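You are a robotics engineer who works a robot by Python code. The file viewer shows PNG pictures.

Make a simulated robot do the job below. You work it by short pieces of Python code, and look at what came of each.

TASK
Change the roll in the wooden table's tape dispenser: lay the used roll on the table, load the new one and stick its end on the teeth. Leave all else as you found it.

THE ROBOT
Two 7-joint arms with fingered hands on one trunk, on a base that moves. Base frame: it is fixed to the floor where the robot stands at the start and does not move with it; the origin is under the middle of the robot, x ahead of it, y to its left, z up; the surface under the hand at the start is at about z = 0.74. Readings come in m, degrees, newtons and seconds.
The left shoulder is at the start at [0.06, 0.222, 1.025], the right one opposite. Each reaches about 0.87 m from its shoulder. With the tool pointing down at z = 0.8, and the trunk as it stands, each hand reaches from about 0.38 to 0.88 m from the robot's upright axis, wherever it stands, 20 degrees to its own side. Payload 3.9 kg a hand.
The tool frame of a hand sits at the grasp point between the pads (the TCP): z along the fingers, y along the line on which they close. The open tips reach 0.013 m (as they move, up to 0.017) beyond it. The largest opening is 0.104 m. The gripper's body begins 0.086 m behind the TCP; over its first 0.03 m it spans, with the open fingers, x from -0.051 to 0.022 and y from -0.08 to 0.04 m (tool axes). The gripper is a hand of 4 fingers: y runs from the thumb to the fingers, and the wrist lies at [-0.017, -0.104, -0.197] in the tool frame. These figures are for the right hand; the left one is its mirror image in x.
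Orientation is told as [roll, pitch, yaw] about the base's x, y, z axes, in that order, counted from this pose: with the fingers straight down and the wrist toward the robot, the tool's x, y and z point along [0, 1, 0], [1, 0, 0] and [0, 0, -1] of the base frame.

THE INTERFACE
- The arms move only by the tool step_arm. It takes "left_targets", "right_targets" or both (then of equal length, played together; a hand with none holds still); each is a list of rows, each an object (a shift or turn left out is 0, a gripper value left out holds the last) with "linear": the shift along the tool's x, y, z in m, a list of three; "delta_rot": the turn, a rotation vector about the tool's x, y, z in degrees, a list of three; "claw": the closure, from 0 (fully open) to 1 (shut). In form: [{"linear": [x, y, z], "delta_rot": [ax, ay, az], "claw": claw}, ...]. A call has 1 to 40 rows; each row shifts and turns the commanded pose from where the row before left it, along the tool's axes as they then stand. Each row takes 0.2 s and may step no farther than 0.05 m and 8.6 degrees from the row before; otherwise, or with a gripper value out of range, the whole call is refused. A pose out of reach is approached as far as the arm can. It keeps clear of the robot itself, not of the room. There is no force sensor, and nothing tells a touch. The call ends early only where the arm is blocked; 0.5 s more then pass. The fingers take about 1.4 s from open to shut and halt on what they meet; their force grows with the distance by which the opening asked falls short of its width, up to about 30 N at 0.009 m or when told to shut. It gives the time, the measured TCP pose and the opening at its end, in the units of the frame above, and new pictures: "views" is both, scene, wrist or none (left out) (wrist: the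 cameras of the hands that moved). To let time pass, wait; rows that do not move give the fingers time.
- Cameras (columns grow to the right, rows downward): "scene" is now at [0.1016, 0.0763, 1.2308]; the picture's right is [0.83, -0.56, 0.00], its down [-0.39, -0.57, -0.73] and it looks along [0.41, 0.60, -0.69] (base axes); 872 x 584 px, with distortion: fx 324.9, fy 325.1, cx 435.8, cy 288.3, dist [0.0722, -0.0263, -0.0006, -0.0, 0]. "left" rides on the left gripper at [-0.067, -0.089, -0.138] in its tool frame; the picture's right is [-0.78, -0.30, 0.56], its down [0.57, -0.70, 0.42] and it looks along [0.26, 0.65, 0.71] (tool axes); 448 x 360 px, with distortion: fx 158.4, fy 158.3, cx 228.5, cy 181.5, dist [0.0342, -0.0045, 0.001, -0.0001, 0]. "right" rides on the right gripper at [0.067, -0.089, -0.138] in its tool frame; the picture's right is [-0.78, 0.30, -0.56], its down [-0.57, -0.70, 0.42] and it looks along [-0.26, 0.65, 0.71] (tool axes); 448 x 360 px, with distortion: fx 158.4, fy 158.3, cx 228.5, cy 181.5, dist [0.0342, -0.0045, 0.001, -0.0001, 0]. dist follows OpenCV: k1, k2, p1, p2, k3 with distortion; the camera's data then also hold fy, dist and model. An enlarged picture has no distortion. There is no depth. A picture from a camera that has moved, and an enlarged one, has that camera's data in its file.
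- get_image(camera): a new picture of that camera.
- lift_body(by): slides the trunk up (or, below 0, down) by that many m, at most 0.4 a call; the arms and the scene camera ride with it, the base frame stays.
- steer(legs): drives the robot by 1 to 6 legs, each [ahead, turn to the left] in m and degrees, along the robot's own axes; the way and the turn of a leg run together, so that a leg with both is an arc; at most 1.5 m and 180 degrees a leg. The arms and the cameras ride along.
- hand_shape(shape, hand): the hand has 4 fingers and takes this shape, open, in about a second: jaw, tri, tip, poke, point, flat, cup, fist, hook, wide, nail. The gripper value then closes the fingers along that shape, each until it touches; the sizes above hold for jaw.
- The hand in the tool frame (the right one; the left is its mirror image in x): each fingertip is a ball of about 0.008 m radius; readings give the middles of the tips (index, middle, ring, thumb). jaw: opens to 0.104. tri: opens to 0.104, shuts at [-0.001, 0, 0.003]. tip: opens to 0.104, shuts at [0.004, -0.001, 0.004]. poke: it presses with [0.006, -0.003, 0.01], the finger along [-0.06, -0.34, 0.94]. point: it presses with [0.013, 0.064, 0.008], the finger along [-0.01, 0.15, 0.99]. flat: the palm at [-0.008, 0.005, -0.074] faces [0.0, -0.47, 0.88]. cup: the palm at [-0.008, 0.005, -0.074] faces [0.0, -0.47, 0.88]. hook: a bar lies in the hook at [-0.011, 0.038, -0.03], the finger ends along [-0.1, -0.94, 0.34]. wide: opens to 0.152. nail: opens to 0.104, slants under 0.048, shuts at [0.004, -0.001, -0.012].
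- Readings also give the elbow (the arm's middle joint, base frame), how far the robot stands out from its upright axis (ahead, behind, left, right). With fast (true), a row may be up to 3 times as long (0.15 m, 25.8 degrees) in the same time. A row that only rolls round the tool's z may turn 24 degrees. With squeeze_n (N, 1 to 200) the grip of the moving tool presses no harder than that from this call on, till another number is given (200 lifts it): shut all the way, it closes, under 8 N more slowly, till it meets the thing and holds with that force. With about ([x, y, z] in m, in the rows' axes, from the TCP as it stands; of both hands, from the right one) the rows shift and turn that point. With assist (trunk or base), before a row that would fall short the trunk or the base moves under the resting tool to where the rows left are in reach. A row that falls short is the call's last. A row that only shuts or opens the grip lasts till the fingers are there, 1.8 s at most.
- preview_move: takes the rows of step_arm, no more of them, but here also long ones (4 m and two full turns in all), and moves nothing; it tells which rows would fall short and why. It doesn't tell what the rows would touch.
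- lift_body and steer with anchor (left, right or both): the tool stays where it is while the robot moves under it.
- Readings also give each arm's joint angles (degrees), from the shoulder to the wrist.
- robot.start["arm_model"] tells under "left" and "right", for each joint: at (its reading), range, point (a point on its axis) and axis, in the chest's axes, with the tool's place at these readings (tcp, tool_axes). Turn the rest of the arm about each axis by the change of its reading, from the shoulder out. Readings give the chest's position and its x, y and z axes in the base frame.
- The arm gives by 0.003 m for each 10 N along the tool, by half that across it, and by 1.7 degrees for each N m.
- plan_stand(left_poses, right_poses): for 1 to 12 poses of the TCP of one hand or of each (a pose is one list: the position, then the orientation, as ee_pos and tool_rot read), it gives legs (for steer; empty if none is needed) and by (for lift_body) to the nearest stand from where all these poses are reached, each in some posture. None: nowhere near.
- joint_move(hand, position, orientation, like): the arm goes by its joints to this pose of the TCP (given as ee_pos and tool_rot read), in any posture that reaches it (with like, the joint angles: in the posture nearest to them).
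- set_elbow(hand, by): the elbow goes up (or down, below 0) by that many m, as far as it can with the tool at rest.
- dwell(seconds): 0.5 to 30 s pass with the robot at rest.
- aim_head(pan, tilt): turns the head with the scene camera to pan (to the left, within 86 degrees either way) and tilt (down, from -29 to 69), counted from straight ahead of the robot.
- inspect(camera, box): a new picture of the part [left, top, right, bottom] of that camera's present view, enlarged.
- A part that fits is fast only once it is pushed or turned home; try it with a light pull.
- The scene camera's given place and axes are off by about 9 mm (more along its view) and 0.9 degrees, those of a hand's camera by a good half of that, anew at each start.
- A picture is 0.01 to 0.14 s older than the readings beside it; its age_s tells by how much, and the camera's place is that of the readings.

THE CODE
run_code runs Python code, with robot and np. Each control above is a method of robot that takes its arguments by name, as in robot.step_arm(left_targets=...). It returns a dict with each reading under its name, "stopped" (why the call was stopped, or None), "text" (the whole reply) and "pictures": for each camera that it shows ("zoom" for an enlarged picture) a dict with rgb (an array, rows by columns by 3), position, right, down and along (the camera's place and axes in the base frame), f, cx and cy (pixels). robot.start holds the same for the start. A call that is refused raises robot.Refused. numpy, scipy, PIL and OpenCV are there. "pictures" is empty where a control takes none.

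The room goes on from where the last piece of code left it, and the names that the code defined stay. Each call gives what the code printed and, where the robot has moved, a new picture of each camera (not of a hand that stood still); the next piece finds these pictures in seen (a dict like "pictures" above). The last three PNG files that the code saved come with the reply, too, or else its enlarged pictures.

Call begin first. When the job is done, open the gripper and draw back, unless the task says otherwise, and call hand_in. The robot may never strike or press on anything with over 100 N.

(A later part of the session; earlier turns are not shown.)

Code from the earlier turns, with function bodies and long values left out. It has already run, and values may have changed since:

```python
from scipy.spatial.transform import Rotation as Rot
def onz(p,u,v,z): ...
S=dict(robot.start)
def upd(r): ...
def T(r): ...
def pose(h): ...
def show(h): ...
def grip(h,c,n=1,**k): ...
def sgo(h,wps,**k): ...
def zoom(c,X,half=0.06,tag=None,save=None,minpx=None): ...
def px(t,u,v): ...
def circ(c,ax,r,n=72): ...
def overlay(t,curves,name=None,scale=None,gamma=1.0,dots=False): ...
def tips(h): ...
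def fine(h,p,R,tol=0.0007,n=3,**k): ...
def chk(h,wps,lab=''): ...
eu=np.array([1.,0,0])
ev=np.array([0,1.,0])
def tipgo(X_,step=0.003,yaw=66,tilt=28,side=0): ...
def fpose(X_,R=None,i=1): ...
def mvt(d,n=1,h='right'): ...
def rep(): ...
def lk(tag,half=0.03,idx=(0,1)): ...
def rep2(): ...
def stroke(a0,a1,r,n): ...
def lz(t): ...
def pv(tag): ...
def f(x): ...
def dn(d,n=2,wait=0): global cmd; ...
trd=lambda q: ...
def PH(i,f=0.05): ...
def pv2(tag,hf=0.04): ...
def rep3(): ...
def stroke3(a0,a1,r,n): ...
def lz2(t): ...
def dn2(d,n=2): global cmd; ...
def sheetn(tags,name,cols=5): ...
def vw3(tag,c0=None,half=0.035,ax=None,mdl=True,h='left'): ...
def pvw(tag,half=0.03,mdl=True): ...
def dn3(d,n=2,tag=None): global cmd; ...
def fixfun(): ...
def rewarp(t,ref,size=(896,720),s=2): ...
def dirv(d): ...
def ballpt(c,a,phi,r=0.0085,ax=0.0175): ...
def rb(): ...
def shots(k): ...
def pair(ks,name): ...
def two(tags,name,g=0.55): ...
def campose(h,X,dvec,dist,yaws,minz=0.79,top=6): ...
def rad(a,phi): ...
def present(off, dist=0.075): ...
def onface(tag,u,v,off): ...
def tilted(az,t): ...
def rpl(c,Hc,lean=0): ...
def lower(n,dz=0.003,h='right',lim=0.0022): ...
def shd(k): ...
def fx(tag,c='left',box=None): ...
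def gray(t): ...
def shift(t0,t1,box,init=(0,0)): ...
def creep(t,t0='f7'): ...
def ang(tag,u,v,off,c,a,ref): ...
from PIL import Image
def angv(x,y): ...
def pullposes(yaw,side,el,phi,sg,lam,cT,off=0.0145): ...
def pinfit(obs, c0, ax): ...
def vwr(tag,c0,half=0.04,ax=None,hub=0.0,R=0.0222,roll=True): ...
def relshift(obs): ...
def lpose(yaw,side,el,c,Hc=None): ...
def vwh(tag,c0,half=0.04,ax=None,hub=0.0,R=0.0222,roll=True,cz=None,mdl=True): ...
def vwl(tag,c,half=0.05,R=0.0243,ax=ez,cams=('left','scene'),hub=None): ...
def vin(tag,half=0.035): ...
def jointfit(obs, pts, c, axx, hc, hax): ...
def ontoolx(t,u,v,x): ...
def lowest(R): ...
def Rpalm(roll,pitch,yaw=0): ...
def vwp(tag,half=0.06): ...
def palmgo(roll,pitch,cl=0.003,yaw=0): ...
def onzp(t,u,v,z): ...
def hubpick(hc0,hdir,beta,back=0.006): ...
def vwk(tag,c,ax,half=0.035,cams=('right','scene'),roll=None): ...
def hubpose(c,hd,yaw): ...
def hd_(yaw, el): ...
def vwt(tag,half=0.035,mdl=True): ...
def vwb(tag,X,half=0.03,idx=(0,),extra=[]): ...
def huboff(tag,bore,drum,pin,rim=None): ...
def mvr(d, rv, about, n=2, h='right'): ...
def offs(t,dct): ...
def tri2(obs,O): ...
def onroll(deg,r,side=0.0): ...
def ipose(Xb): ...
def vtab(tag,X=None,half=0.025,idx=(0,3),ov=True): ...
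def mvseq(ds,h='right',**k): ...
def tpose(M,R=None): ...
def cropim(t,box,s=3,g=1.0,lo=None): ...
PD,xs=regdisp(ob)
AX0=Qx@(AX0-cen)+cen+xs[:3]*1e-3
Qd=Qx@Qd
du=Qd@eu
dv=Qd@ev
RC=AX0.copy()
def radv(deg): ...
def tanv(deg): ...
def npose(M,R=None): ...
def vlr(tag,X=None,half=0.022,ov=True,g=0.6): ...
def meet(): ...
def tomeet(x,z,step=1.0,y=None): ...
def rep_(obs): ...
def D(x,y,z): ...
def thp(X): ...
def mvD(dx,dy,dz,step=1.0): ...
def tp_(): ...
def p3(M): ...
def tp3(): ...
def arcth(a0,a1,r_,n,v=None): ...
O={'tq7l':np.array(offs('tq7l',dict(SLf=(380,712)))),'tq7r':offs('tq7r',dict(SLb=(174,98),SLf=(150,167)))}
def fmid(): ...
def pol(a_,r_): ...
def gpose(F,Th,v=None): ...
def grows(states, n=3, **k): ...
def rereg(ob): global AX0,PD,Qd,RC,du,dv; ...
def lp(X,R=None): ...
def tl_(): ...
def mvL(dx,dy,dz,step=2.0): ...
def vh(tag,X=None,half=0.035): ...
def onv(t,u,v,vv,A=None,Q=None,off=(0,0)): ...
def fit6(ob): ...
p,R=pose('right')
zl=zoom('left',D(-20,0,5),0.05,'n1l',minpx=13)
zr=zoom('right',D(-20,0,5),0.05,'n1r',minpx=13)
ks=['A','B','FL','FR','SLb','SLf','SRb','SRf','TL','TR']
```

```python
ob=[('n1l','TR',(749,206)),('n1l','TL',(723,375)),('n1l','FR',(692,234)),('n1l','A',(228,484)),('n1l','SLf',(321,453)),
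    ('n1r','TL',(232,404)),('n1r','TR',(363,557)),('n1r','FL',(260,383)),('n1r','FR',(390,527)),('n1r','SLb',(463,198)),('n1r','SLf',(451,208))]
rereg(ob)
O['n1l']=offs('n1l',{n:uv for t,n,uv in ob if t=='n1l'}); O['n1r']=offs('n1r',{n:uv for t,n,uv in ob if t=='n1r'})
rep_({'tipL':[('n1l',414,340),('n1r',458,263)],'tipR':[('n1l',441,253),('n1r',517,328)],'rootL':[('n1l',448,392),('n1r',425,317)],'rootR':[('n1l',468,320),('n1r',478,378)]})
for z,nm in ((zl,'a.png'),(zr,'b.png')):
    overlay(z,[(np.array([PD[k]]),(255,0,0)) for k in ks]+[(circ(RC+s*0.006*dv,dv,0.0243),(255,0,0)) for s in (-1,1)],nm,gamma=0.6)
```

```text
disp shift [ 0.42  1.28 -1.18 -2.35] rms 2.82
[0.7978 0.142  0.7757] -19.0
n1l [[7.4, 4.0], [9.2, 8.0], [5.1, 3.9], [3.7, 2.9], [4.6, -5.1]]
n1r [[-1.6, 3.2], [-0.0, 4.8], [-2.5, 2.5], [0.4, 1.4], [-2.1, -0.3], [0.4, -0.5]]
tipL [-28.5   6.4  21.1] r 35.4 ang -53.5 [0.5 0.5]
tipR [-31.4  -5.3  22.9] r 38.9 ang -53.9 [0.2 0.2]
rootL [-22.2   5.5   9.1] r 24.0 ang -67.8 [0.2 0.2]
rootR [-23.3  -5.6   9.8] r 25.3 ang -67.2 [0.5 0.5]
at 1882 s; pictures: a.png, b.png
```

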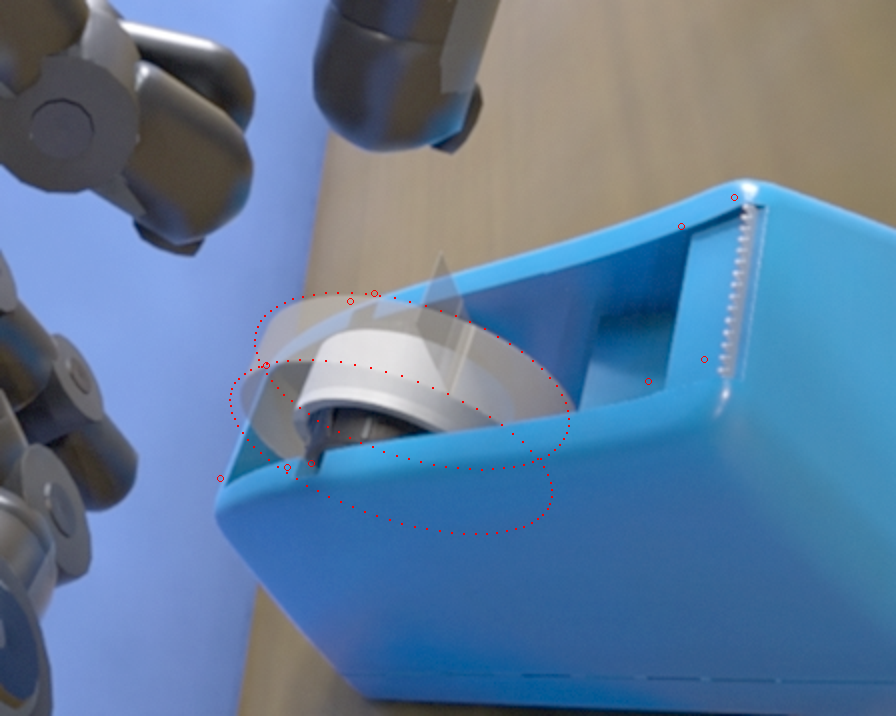

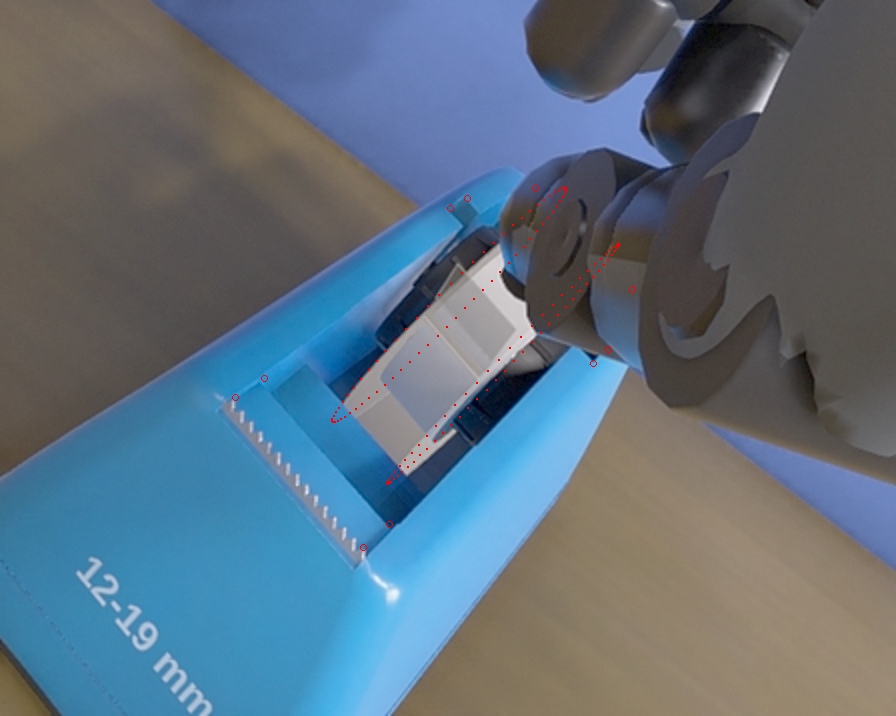

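```python
zl=zoom('left',D(-20,0,-10),0.085,'n2l',minpx=13); zr=zoom('right',D(-30,0,-10),0.085,'n2r',minpx=13)
def foot(x0,x1,w,z): return np.array([D(x0,w,z),D(x1,w,z),D(x1,-w,z),D(x0,-w,z),D(x0,w,z)])
for z,nm in ((zl,'a.png'),(zr,'b.png')):
    overlay(z,[(foot(-85,45,28,-35.7),(255,0,0)),(foot(-63,35,19,9),(0,255,0))],nm,gamma=0.6)
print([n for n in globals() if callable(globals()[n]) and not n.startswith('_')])
```

```text
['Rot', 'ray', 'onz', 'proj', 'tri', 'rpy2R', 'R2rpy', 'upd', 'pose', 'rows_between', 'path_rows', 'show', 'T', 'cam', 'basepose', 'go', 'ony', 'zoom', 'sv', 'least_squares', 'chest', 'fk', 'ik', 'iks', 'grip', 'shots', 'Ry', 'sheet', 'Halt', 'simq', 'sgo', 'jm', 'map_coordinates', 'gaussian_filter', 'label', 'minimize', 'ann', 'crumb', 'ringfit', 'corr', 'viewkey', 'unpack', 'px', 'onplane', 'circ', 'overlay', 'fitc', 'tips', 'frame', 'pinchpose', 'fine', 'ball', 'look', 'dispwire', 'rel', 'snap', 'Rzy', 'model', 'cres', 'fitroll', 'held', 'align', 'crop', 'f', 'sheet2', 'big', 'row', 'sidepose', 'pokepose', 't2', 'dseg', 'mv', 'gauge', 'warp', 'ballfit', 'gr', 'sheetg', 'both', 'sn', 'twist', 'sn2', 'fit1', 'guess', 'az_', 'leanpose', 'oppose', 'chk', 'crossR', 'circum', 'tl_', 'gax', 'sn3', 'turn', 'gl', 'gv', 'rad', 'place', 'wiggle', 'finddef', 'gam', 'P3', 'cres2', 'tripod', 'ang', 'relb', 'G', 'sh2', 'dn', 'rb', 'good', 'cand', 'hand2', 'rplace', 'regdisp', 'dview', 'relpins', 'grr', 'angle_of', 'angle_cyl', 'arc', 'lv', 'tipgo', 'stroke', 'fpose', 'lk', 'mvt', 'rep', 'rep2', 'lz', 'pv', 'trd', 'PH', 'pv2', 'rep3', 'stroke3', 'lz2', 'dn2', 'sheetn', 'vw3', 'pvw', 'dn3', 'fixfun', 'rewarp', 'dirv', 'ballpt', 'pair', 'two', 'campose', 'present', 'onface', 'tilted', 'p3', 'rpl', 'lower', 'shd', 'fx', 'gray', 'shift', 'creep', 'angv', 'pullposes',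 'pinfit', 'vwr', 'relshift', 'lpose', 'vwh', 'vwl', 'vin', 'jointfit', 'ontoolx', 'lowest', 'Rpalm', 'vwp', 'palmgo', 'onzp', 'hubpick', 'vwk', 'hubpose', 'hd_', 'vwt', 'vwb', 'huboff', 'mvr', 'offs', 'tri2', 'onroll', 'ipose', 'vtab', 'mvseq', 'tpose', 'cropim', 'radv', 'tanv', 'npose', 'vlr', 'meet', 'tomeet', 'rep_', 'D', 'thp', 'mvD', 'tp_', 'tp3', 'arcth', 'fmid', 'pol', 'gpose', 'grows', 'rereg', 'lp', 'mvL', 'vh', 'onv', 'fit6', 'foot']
at 1882 s; pictures: a.png, b.png
```

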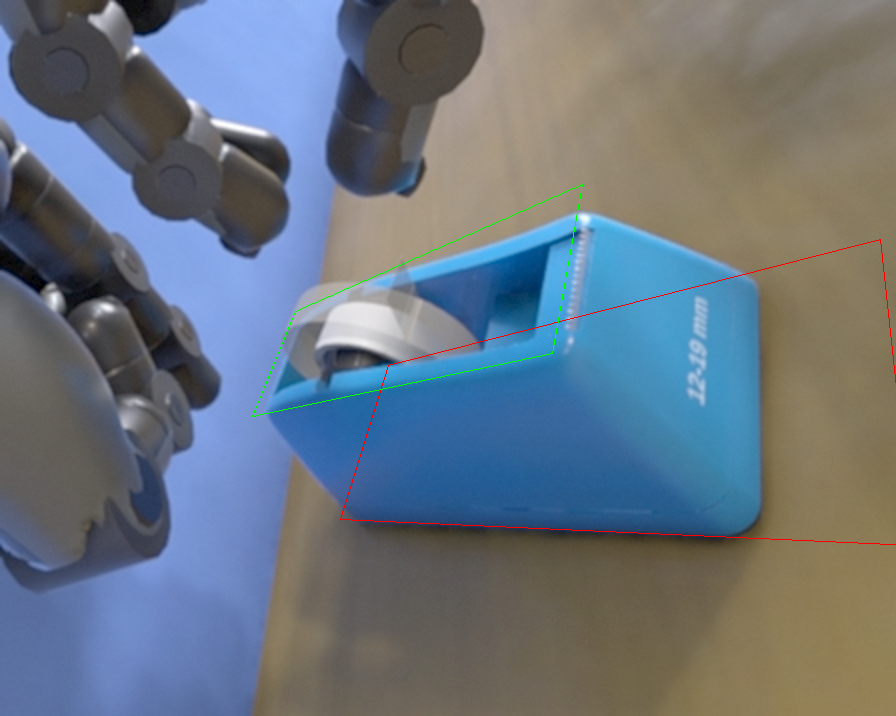

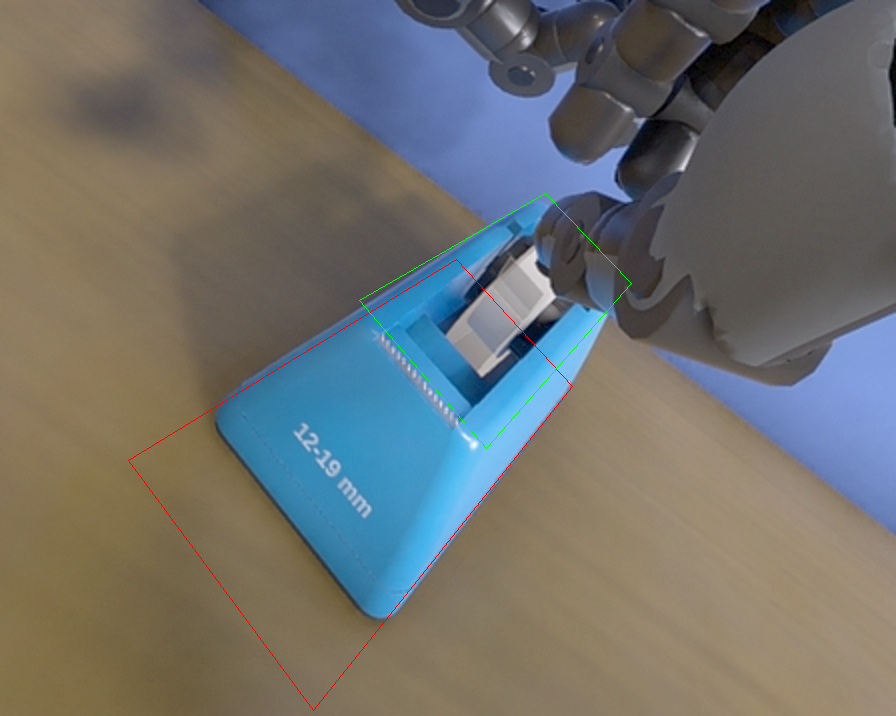

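```python
def onzD(t,u,v,zz):
    z,a,b=px(t,u,v); X=onz(z,a,b,AX0[2]+zz*1e-3); return (Qd.T@(X-AX0)*1e3).round(1)
try:
    for t,u,v in [('n2r',225,440),('n2r',365,612),('n2r',392,615),('n2r',480,500),('n2l',760,290),('n2l',760,510),('n2l',730,535),('n2l',360,518)]:
        print(t,u,v,onzD(t,u,v,-34.5))
except Exception as e: print(e)
```

```text
n2r 225 440 [-67.1  20.5 -34.5]
n2r 365 612 [-66.  -23.9 -34.5]
n2r 392 615 [-61.5 -28.3 -34.5]
n2r 480 500 [-21.5 -27.7 -34.5]
n2l 760 290 [-67.2 -22.  -34.5]
n2l 760 510 [-67.3  23.7 -34.5]
n2l 730 535 [-63.   28.2 -34.5]
n2l 360 518 [ 34.2  28.  -34.5]
at 1882 s; pictures: none, as the robot has not moved
```

```python
pr=np.array([0.69,0.06,0.85]); Rr=T([0,-35,15])
chk('right',[(pr,Rr)],'park')
pl,Rl=pose('left')
for pit in (0,-8,-15):
    Rg=T([0,pit,-109]); pg=D(-15,0,-8)
    chk('left',[(pl+[-0.02,0.02,0.04],Rl),(pg+[0,0,0.07],Rg),(pg,Rg)],'grip%d'%pit)
    Rw=T([0,pit,-75]); chk('left',[(pl+[-0.02,0.02,0.04],Rl),(pg+[0,0,0.07],Rg),(pg,Rg),(np.array([0.75,0.14,0.768]),Rw)],'work')
    Rw=T([-10,pit,-75]); chk('left',[(pl+[-0.02,0.02,0.04],Rl),(pg+[0,0,0.07],Rg),(pg,Rg),(np.array([0.785,0.15,0.768]),Rw)],'work2')
print(T([10,0,-90]).round(2))
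```

```text
park right [ 51.  55. -87. 119. -24. -62. 104.] err 0.0 elb [ 0.42 -0.33  1.03] maxflex 119.0 min|q6| 62.0
grip0 left [ 69.  22. -57.  41. 105. -80. -87.] err 0.0 elb [0.5  0.33 1.05] maxflex 89.0 min|q6| 33.0
work left [ 54.  43. -59.  86.  87. -54. -33.] err 0.0 elb [0.45 0.44 1.02] maxflex 89.0 min|q6| 33.0
work2 left [ 62.  33. -59.  59. 103. -64. -47.] err 0.0 elb [0.49 0.39 1.04] maxflex 89.0 min|q6| 33.0
grip-8 left [ 70.  13. -36.  21.  93. -88. -98.] err 0.0036 elb [0.5  0.28 1.05] maxflex 89.0 min|q6| 33.0
work left [  77.    9. -100.    3.  163.  -84.  -83.] err 0.3949 elb [0.5  0.25 1.05] maxflex 89.0 min|q6| 33.0
work2 left [ 78.  10. -99.   3. 163. -79. -80.] err 0.1205 elb [0.5  0.26 1.06] maxflex 89.0 min|q6| 33.0
grip-15 left [  68.   13.  -27.   21.   91.  -89. -101.] err 0.0488 elb [0.5  0.29 1.05] maxflex 89.0 min|q6| 33.0
work left [ 75.  11. -91.   3. 163. -85. -89.] err 0.3924 elb [0.5  0.26 1.05] maxflex 89.0 min|q6| 33.0
work2 left [ 76.  12. -92.   3. 163. -80. -85.] err 0.1172 elb [0.5  0.27 1.05] maxflex 89.0 min|q6| 33.0
[[ 0.98  0.    0.17]
 [ 0.   -1.    0.  ]
 [ 0.17  0.   -0.98]]
at 1882 s; pictures: none, as the robot has not moved
```

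```python
p0,R0r=pose('right')
sgo('right',[(p0+[-0.02,-0.01,0.015],R0r),(pr,Rr)],step=0.02)
pl,Rl=pose('left')
sgo('left',[(pl+[-0.03,0.01,0.045],Rl)],step=0.02)
upd(robot.hand_shape(shape='tri',hand='left')); S['left_shape']='tri'
Rg=T([0,0,-102]); pg=D(-22,0,-8)
sgo('left',[(pg+[0,0,0.06],Rg)],step=0.02,claw=0.2)
fine('left',pg+[0,0,0.05],Rg)
print(((np.array(tips('left'))-AX0)@Qd*1e3).round(1))
```

```text
right pos [0.6897 0.0624 0.85  ] rpy [  0.2 -35.1  14.7] gap 0.0099 q [50.8, 55.0, -87.1, 119.7, -24.5, -63.1, 104.1] elbow [ 0.4195 -0.3295  1.0272] t 1883.6
left pos [0.806  0.1665 0.8587] rpy [ 19.2 -30.6 -76.8] gap 0.0 q [42.2, 52.5, -43.8, 93.3, 108.4, -30.4, -63.3] elbow [0.4015 0.4984 1.0127] t 1884.8
left pos [0.7793 0.1497 0.8259] rpy [   0.     0.3 -102.3] gap 0.0845 q [67.6, 34.1, -57.0, 61.5, 106.5, -76.4, -70.0] elbow [0.495 0.387 1.062] t 1887.8
left pos [0.7787 0.149  0.8177] rpy [   0.1   -0.2 -102.2] gap 0.0845 q [66.9, 33.4, -56.8, 60.7, 106.2, -75.8, -70.8] elbow [0.4928 0.3841 1.0588] t 1889.7
[[-25.4 -49.3  38.5]
 [ -2.5 -47.9  38.3]
 [  8.3  11.4  96.1]
 [-25.6  50.2  38.8]]
at 1890 s; pictures: scene, right, left
```

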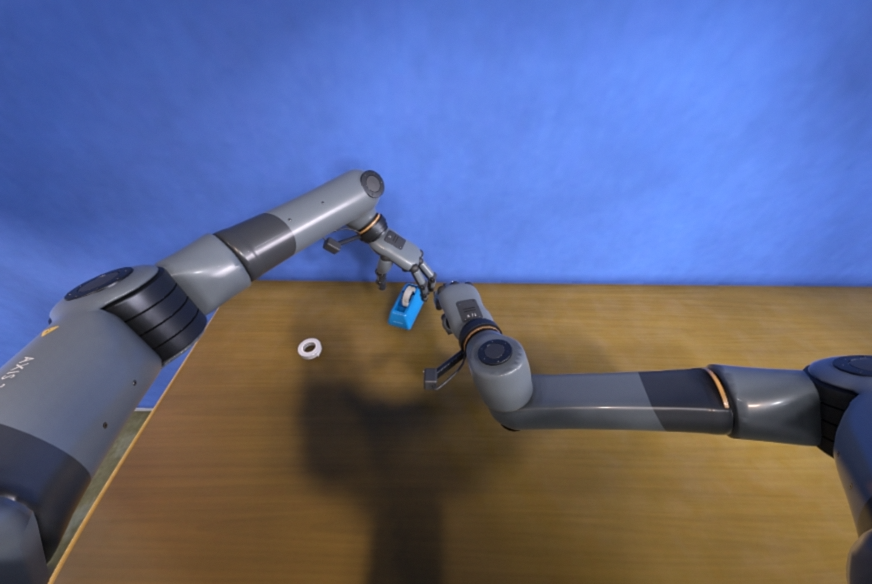

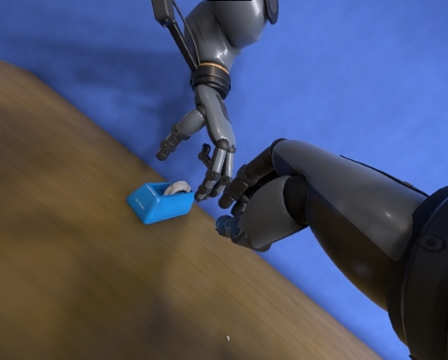

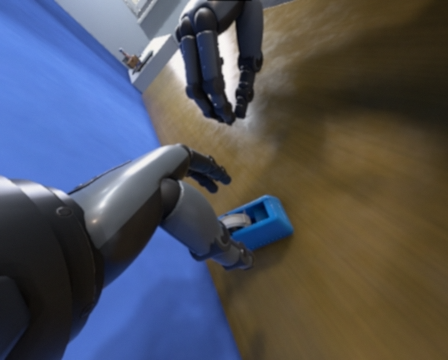

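```python
fine('left',D(-22,0,10),Rg,step=0.01)
print(((np.array(tips('left'))-AX0)@Qd*1e3).round(1))
zr=zoom('right',D(-10,0,20),0.07,'n3r',minpx=13); zs=zoom('scene',D(-10,0,20),0.08,'n3s',minpx=13)
two(['n3r','n3s'],'a.png',0.6)
```

```text
left pos [0.7774 0.1498 0.7856] rpy [  -0.1    0.1 -101.9] gap 0.0845 q [65.7, 31.5, -58.9, 57.7, 106.3, -73.5, -73.2] elbow [0.4916 0.3781 1.0467] t 1891.9
[[-26.6 -49.    6.1]
 [ -3.7 -47.5   5.9]
 [  6.9  11.6  64. ]
 [-27.4  50.5   7. ]]
at 1892 s; pictures: scene, left, a.png
```

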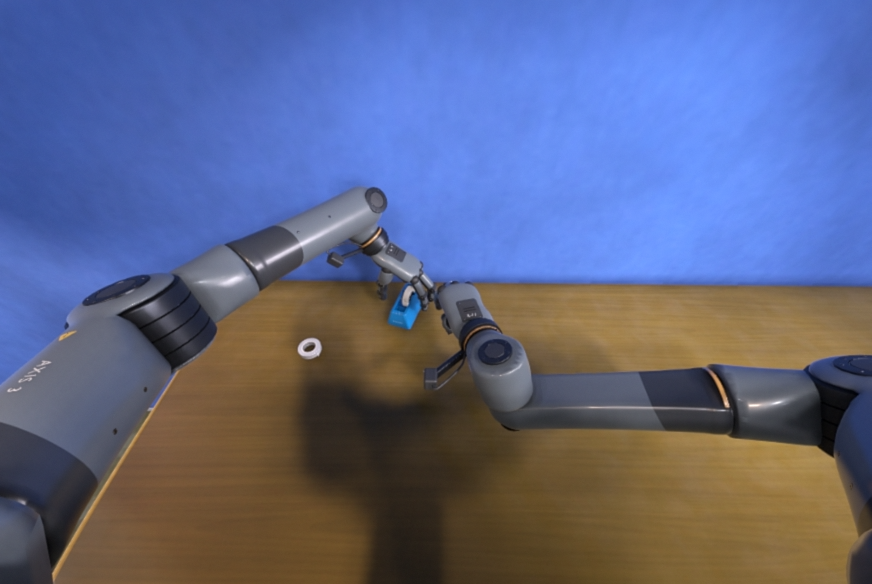

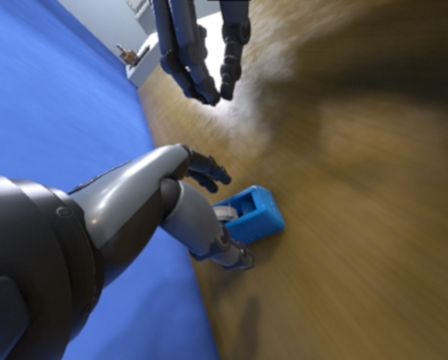

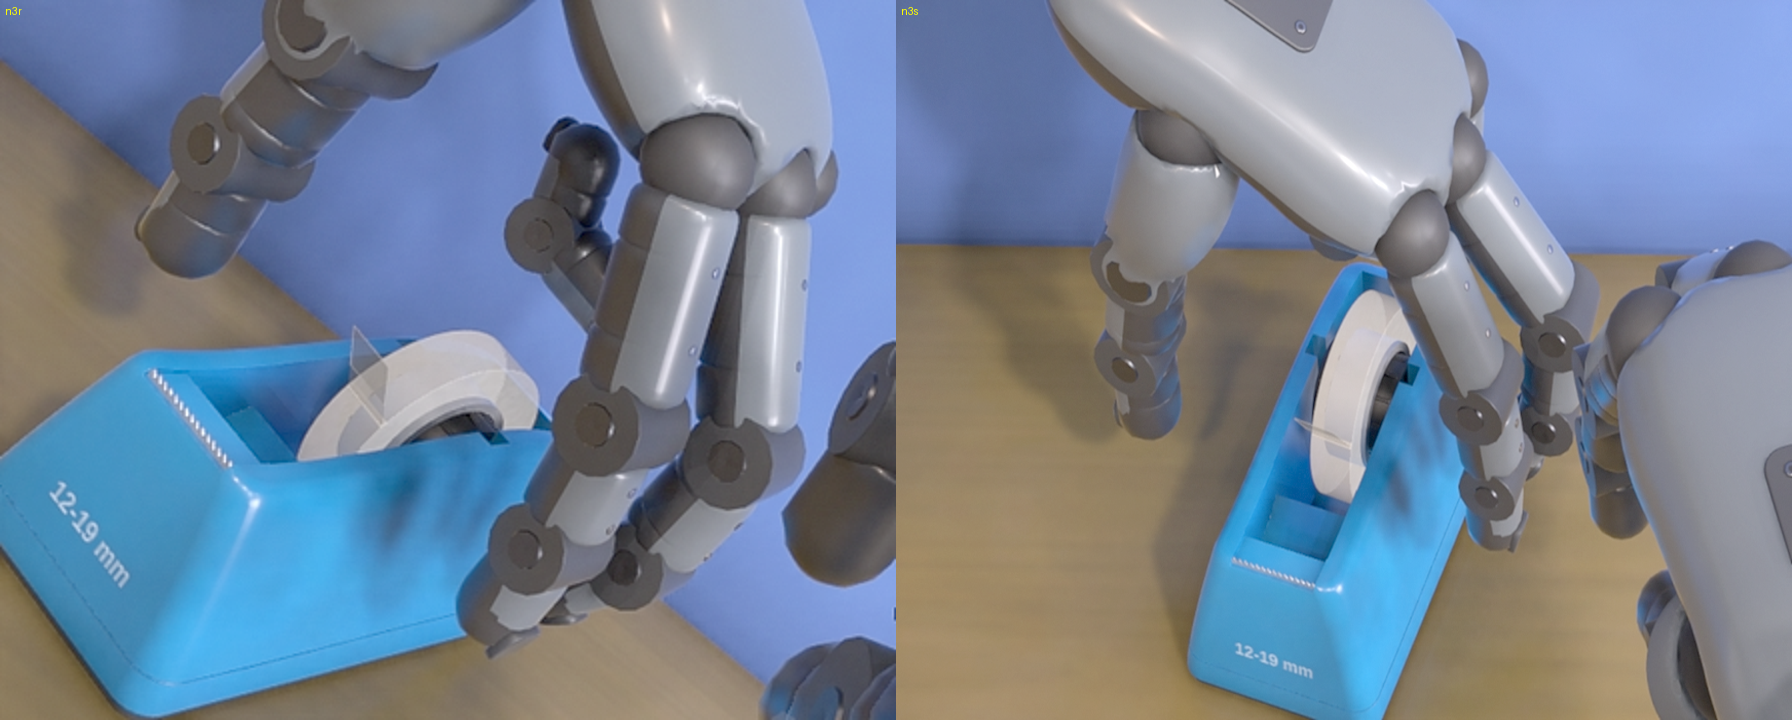

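```python
sgo('right',[(pr+[-0.02,-0.01,0.0],Rr)],step=0.02)
fine('left',D(-20,0,-4),Rg,step=0.007)
grip('left',0.42); grip('left',1,1,squeeze_n=14); upd(robot.dwell(seconds=0.6)); show('left')
print(((np.array(tips('left'))-AX0)@Qd*1e3).round(1))
zr=zoom('right',D(-10,0,10),0.07,'n4r',minpx=13); zs=zoom('scene',D(-10,0,10),0.08,'n4s',minpx=13)
two(['n4r','n4s'],'a.png',0.6)
```

```text
right pos [0.6698 0.0485 0.8502] rpy [  0.2 -35.   15.2] gap 0.0099 q [48.6, 58.6, -87.3, 123.8, -26.9, -63.2, 104.4] elbow [ 0.4051 -0.3458  1.0307] t 1892.8
left pos [0.7776 0.1477 0.7717] rpy [   0.4    0.1 -101.9] gap 0.0845 q [65.1, 30.1, -58.9, 55.9, 105.5, -72.6, -74.6] elbow [0.4926 0.3706 1.0422] t 1894.7
left pos [0.7775 0.1478 0.7719] rpy [   0.5    0.1 -101.9] gap 0.04 q [65.1, 30.1, -58.9, 55.9, 105.5, -72.7, -74.7] elbow [0.4926 0.3706 1.0422] t 1897.9
[[-26.6 -28.8  -8. ]
 [ -6.1 -28.2  -7.4]
 [  7.3   8.9  57.8]
 [-24.3  27.5  -7.4]]
at 1898 s; pictures: scene, right, left, a.png
```

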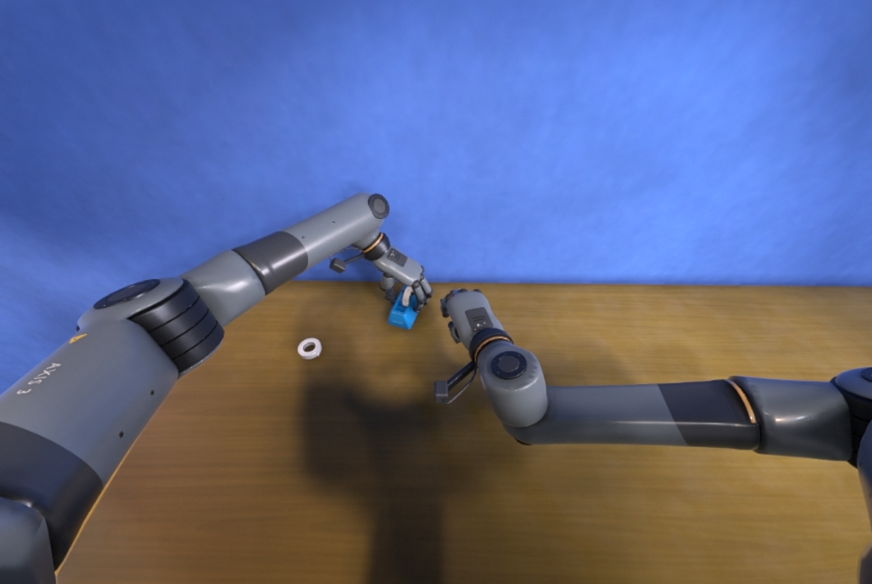

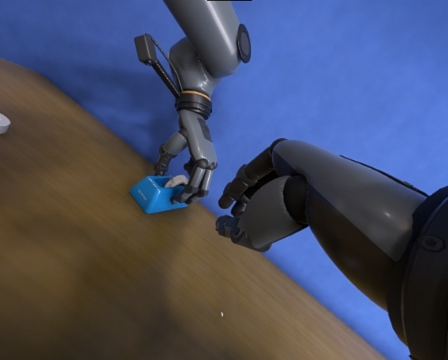

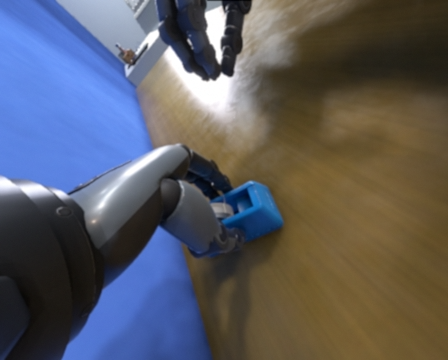

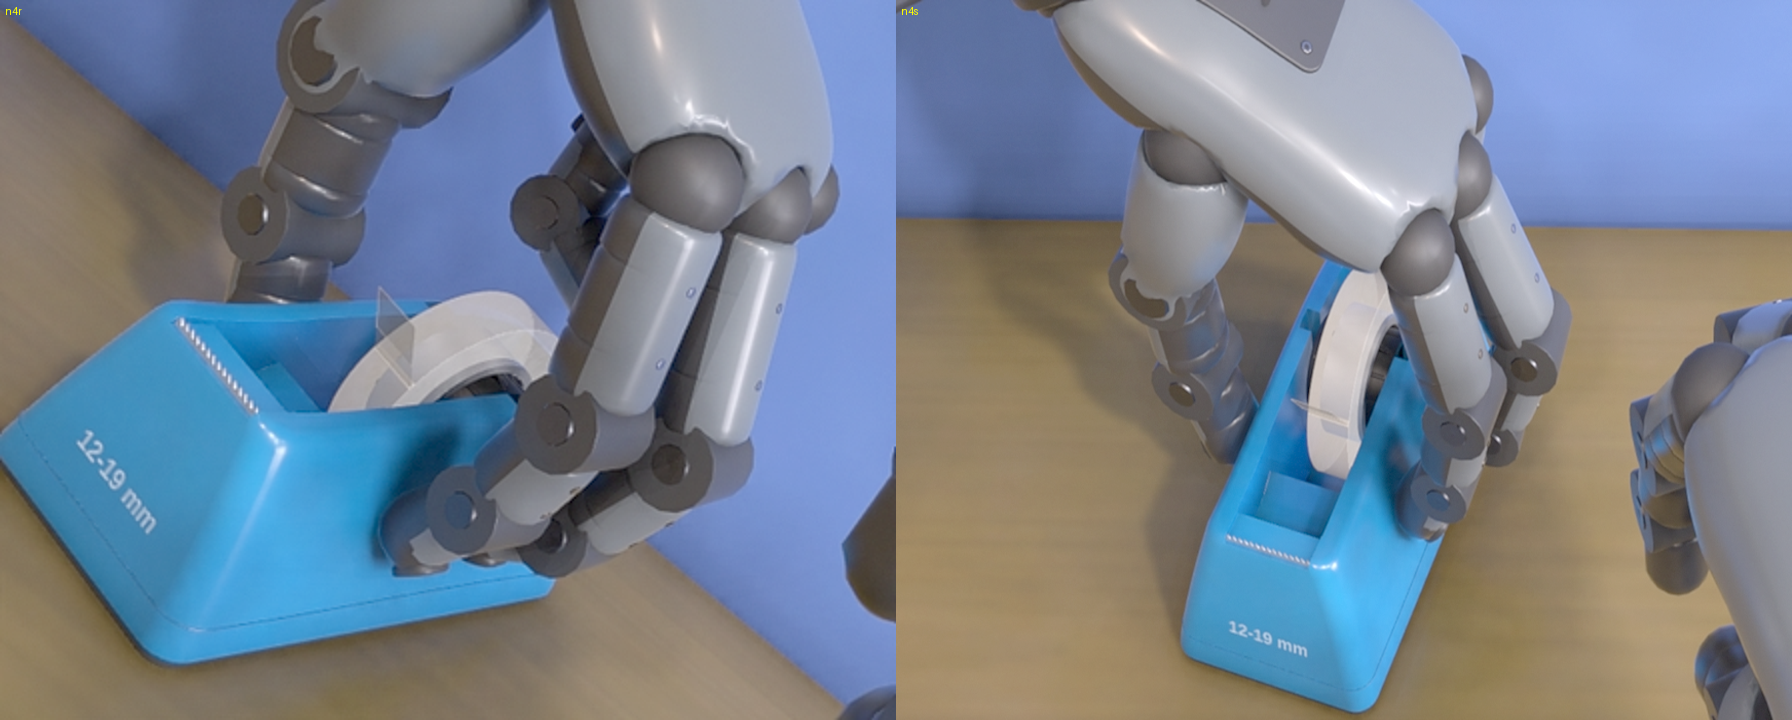

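```python
def movedisp(newAX,newyaw,lift=0.002,h='left'):
    global AX0,Qd,du,dv,RC,PD
    yaw=np.degrees(np.arctan2(du[1],du[0])); Qx=Rot.from_euler('z',newyaw-yaw,degrees=True).as_matrix()
    nA=np.array([newAX[0],newAX[1],AX0[2]]); p,R=pose(h)
    p1=nA+Qx@(p-AX0); R1=Qx@R
    up=np.array([0,0,lift])
    sgo(h,[(p+up,R),(p1+up,R1),(p1,R1)],step=0.004,rstep=2.5)
    for k in PD:
        if k not in('crumb','ring'): PD[k]=nA+Qx@(PD[k]-AX0)
    AX0=nA; Qd=Qx@Qd; du=Qd@eu; dv=Qd@ev; RC=AX0.copy()
movedisp((0.765,0.148),13)
zr=zoom('right',D(-20,0,5),0.06,'n5r',minpx=13); zs=zoom('scene',D(-20,0,5),0.06,'n5s',minpx=13)
for z,nm in ((zr,'a.png'),(zs,'b.png')):
    overlay(z,[(np.array([PD[k]]),(255,0,0)) for k in ks]+[(foot(-67,40,28,-34.5),(255,0,0))],nm,gamma=0.6)
```

```text
left pos [0.7446 0.1424 0.7744] rpy [  0.4   0.1 -70. ] gap 0.0386 q [57.2, 47.6, -66.1, 91.3, 85.8, -47.0, -23.1] elbow [0.4556 0.4577 1.0433] t 1901.4
at 1901 s; pictures: scene, left, a.png, b.png
```

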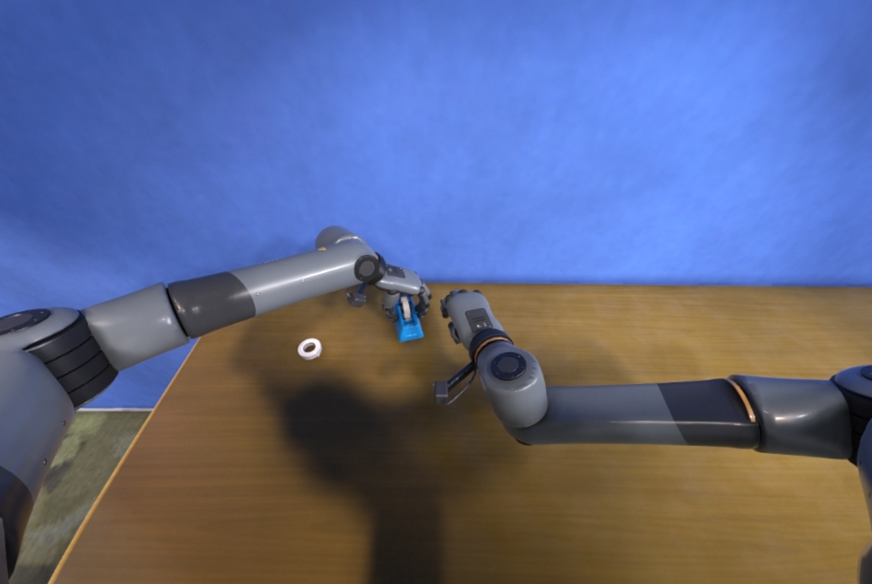

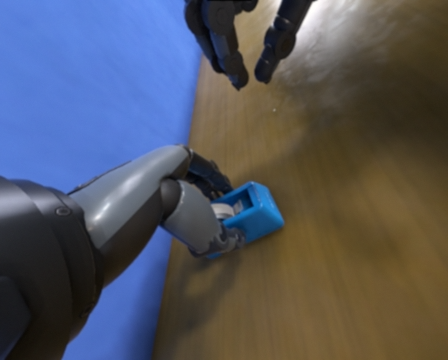

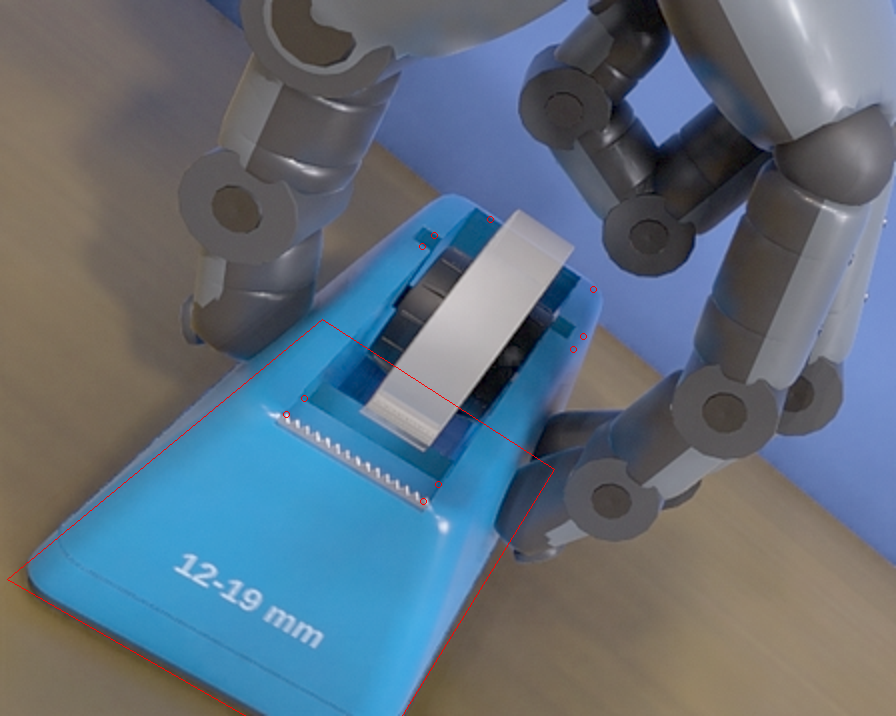

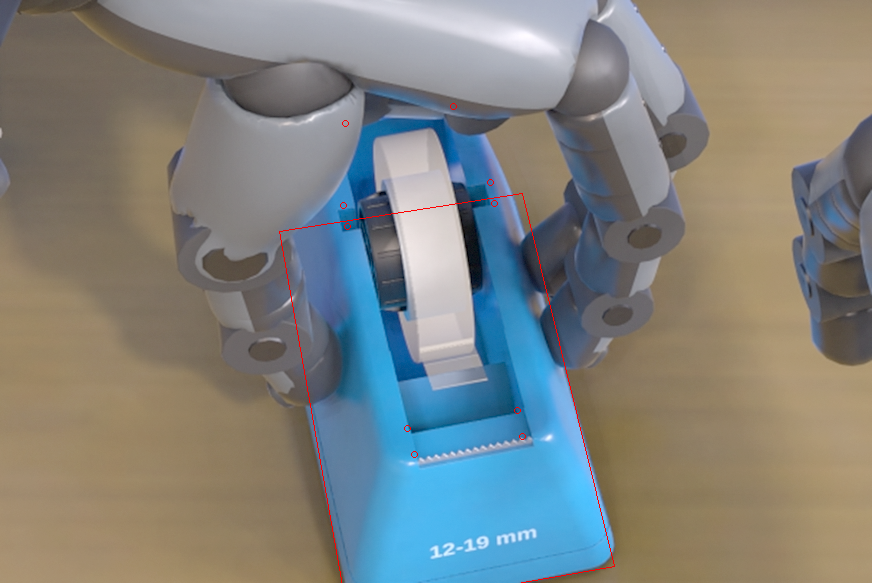

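```python
upd(robot.dwell(seconds=0.6)); show('left')
p,R=pose('left'); fine('left',np.array([p[0],p[1],0.7715]),R,step=0.003)
grip('left',0.3); upd(robot.dwell(seconds=0.6)); show('left')
zr=zoom('right',D(-20,0,5),0.05,'n6r',minpx=13); zs=zoom('scene',D(-20,0,5),0.05,'n6s',minpx=13); zl=zoom('left',D(-20,0,5),0.05,'n6l',minpx=13)
for z,nm in ((zr,'a.png'),(zs,'b.png'),(zl,'c.png')):
    overlay(z,[(np.array([PD[k]]),(255,0,0)) for k in ks],nm,gamma=0.6)
```

```text
left pos [0.7446 0.1424 0.7743] rpy [  0.3   0.1 -70. ] gap 0.0386 q [57.2, 47.6, -66.1, 91.3, 85.8, -47.0, -23.2] elbow [0.4556 0.4577 1.0433] t 1902.0
left pos [0.7454 0.1423 0.7734] rpy [  0.7  -0.1 -69.9] gap 0.039 q [57.0, 47.3, -66.1, 90.9, 85.7, -46.7, -23.7] elbow [0.4516 0.4604 1.04  ] t 1903.9
left pos [0.7461 0.1423 0.7693] rpy [  0.5   0.1 -69.8] gap 0.0733 q [56.8, 47.0, -66.2, 90.3, 85.8, -46.7, -23.9] elbow [0.4516 0.4558 1.042 ] t 1906.2
at 1906 s; pictures: scene, left, a.png, b.png, c.png
```

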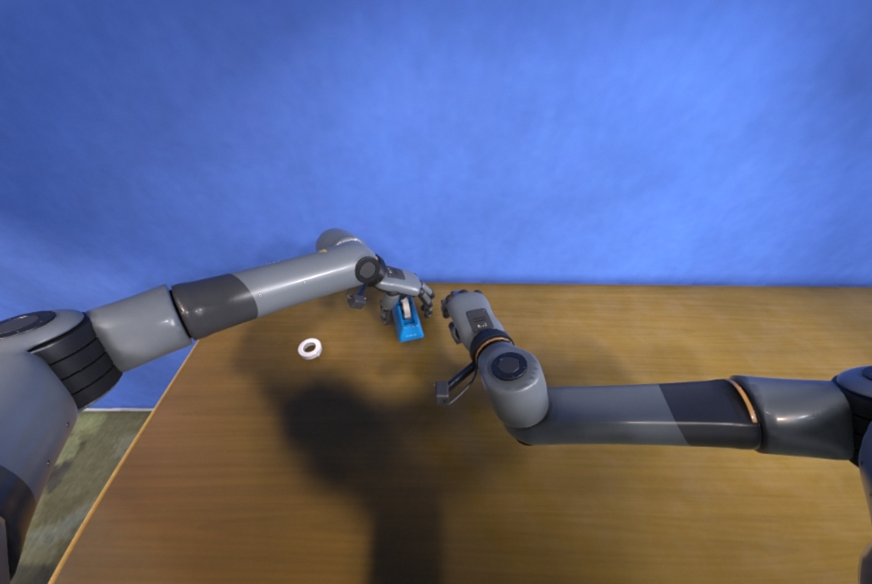

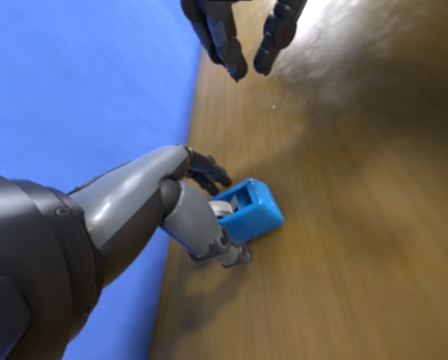

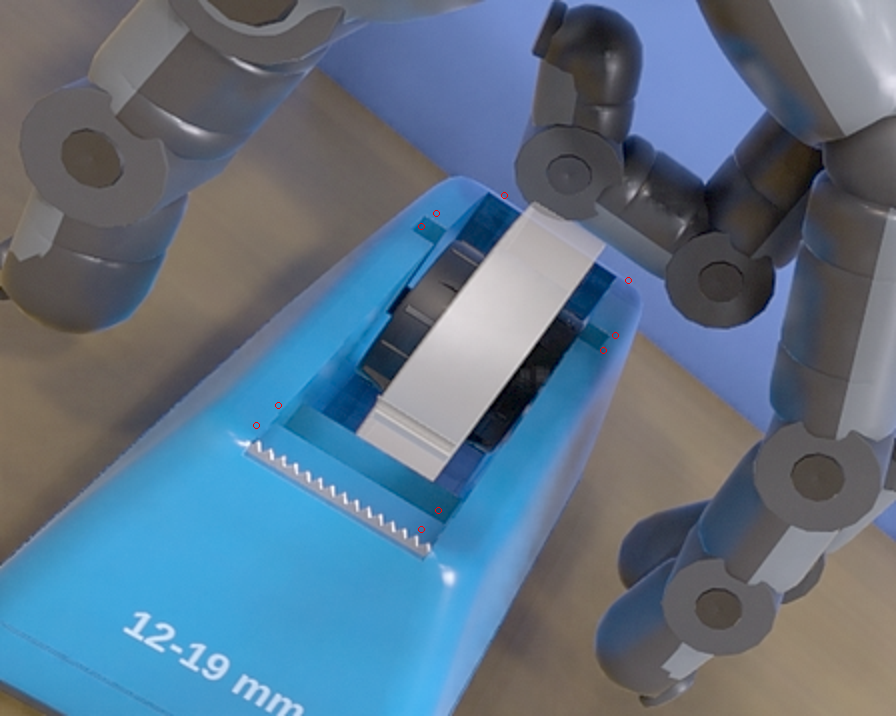

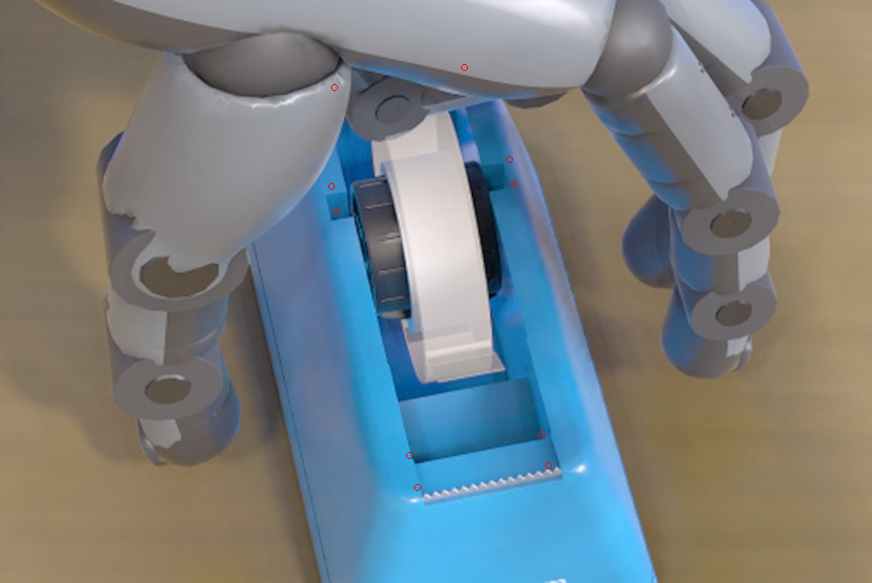

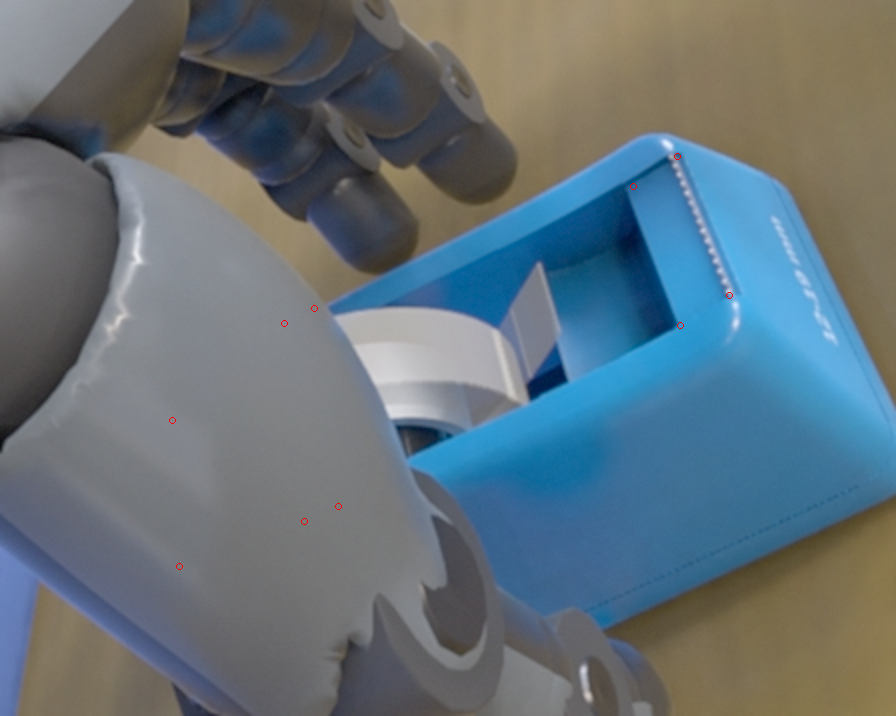

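```python
ob=[('n6l','TR',(674,158)),('n6l','TL',(728,294)),('n6l','FR',(628,188)),('n6l','FL',(679,324)),
    ('n6r','TL',(254,443)),('n6r','TR',(430,545)),('n6r','SLb',(424,215)),('n6r','SLf',(412,229)),('n6r','A',(490,195)),('n6r','B',(619,276)),('n6r','SRb',(614,338)),('n6r','SRf',(604,352))]
rereg(ob)
zr=zoom('right',D(-28,0,5),0.018,'n7r',minpx=11); zs=zoom('scene',D(-28,0,5),0.02,'n7s',minpx=11); zl=zoom('left',D(-28,0,5),0.018,'n7l',minpx=11)
two(['n7r','n7l','n7s'],'a.png',0.8)
```

```text
disp shift [ 0.21  2.1  -1.35  1.95] rms 1.62
[0.7655 0.1489 0.7757] 15.0
at 1906 s; pictures: a.png
```

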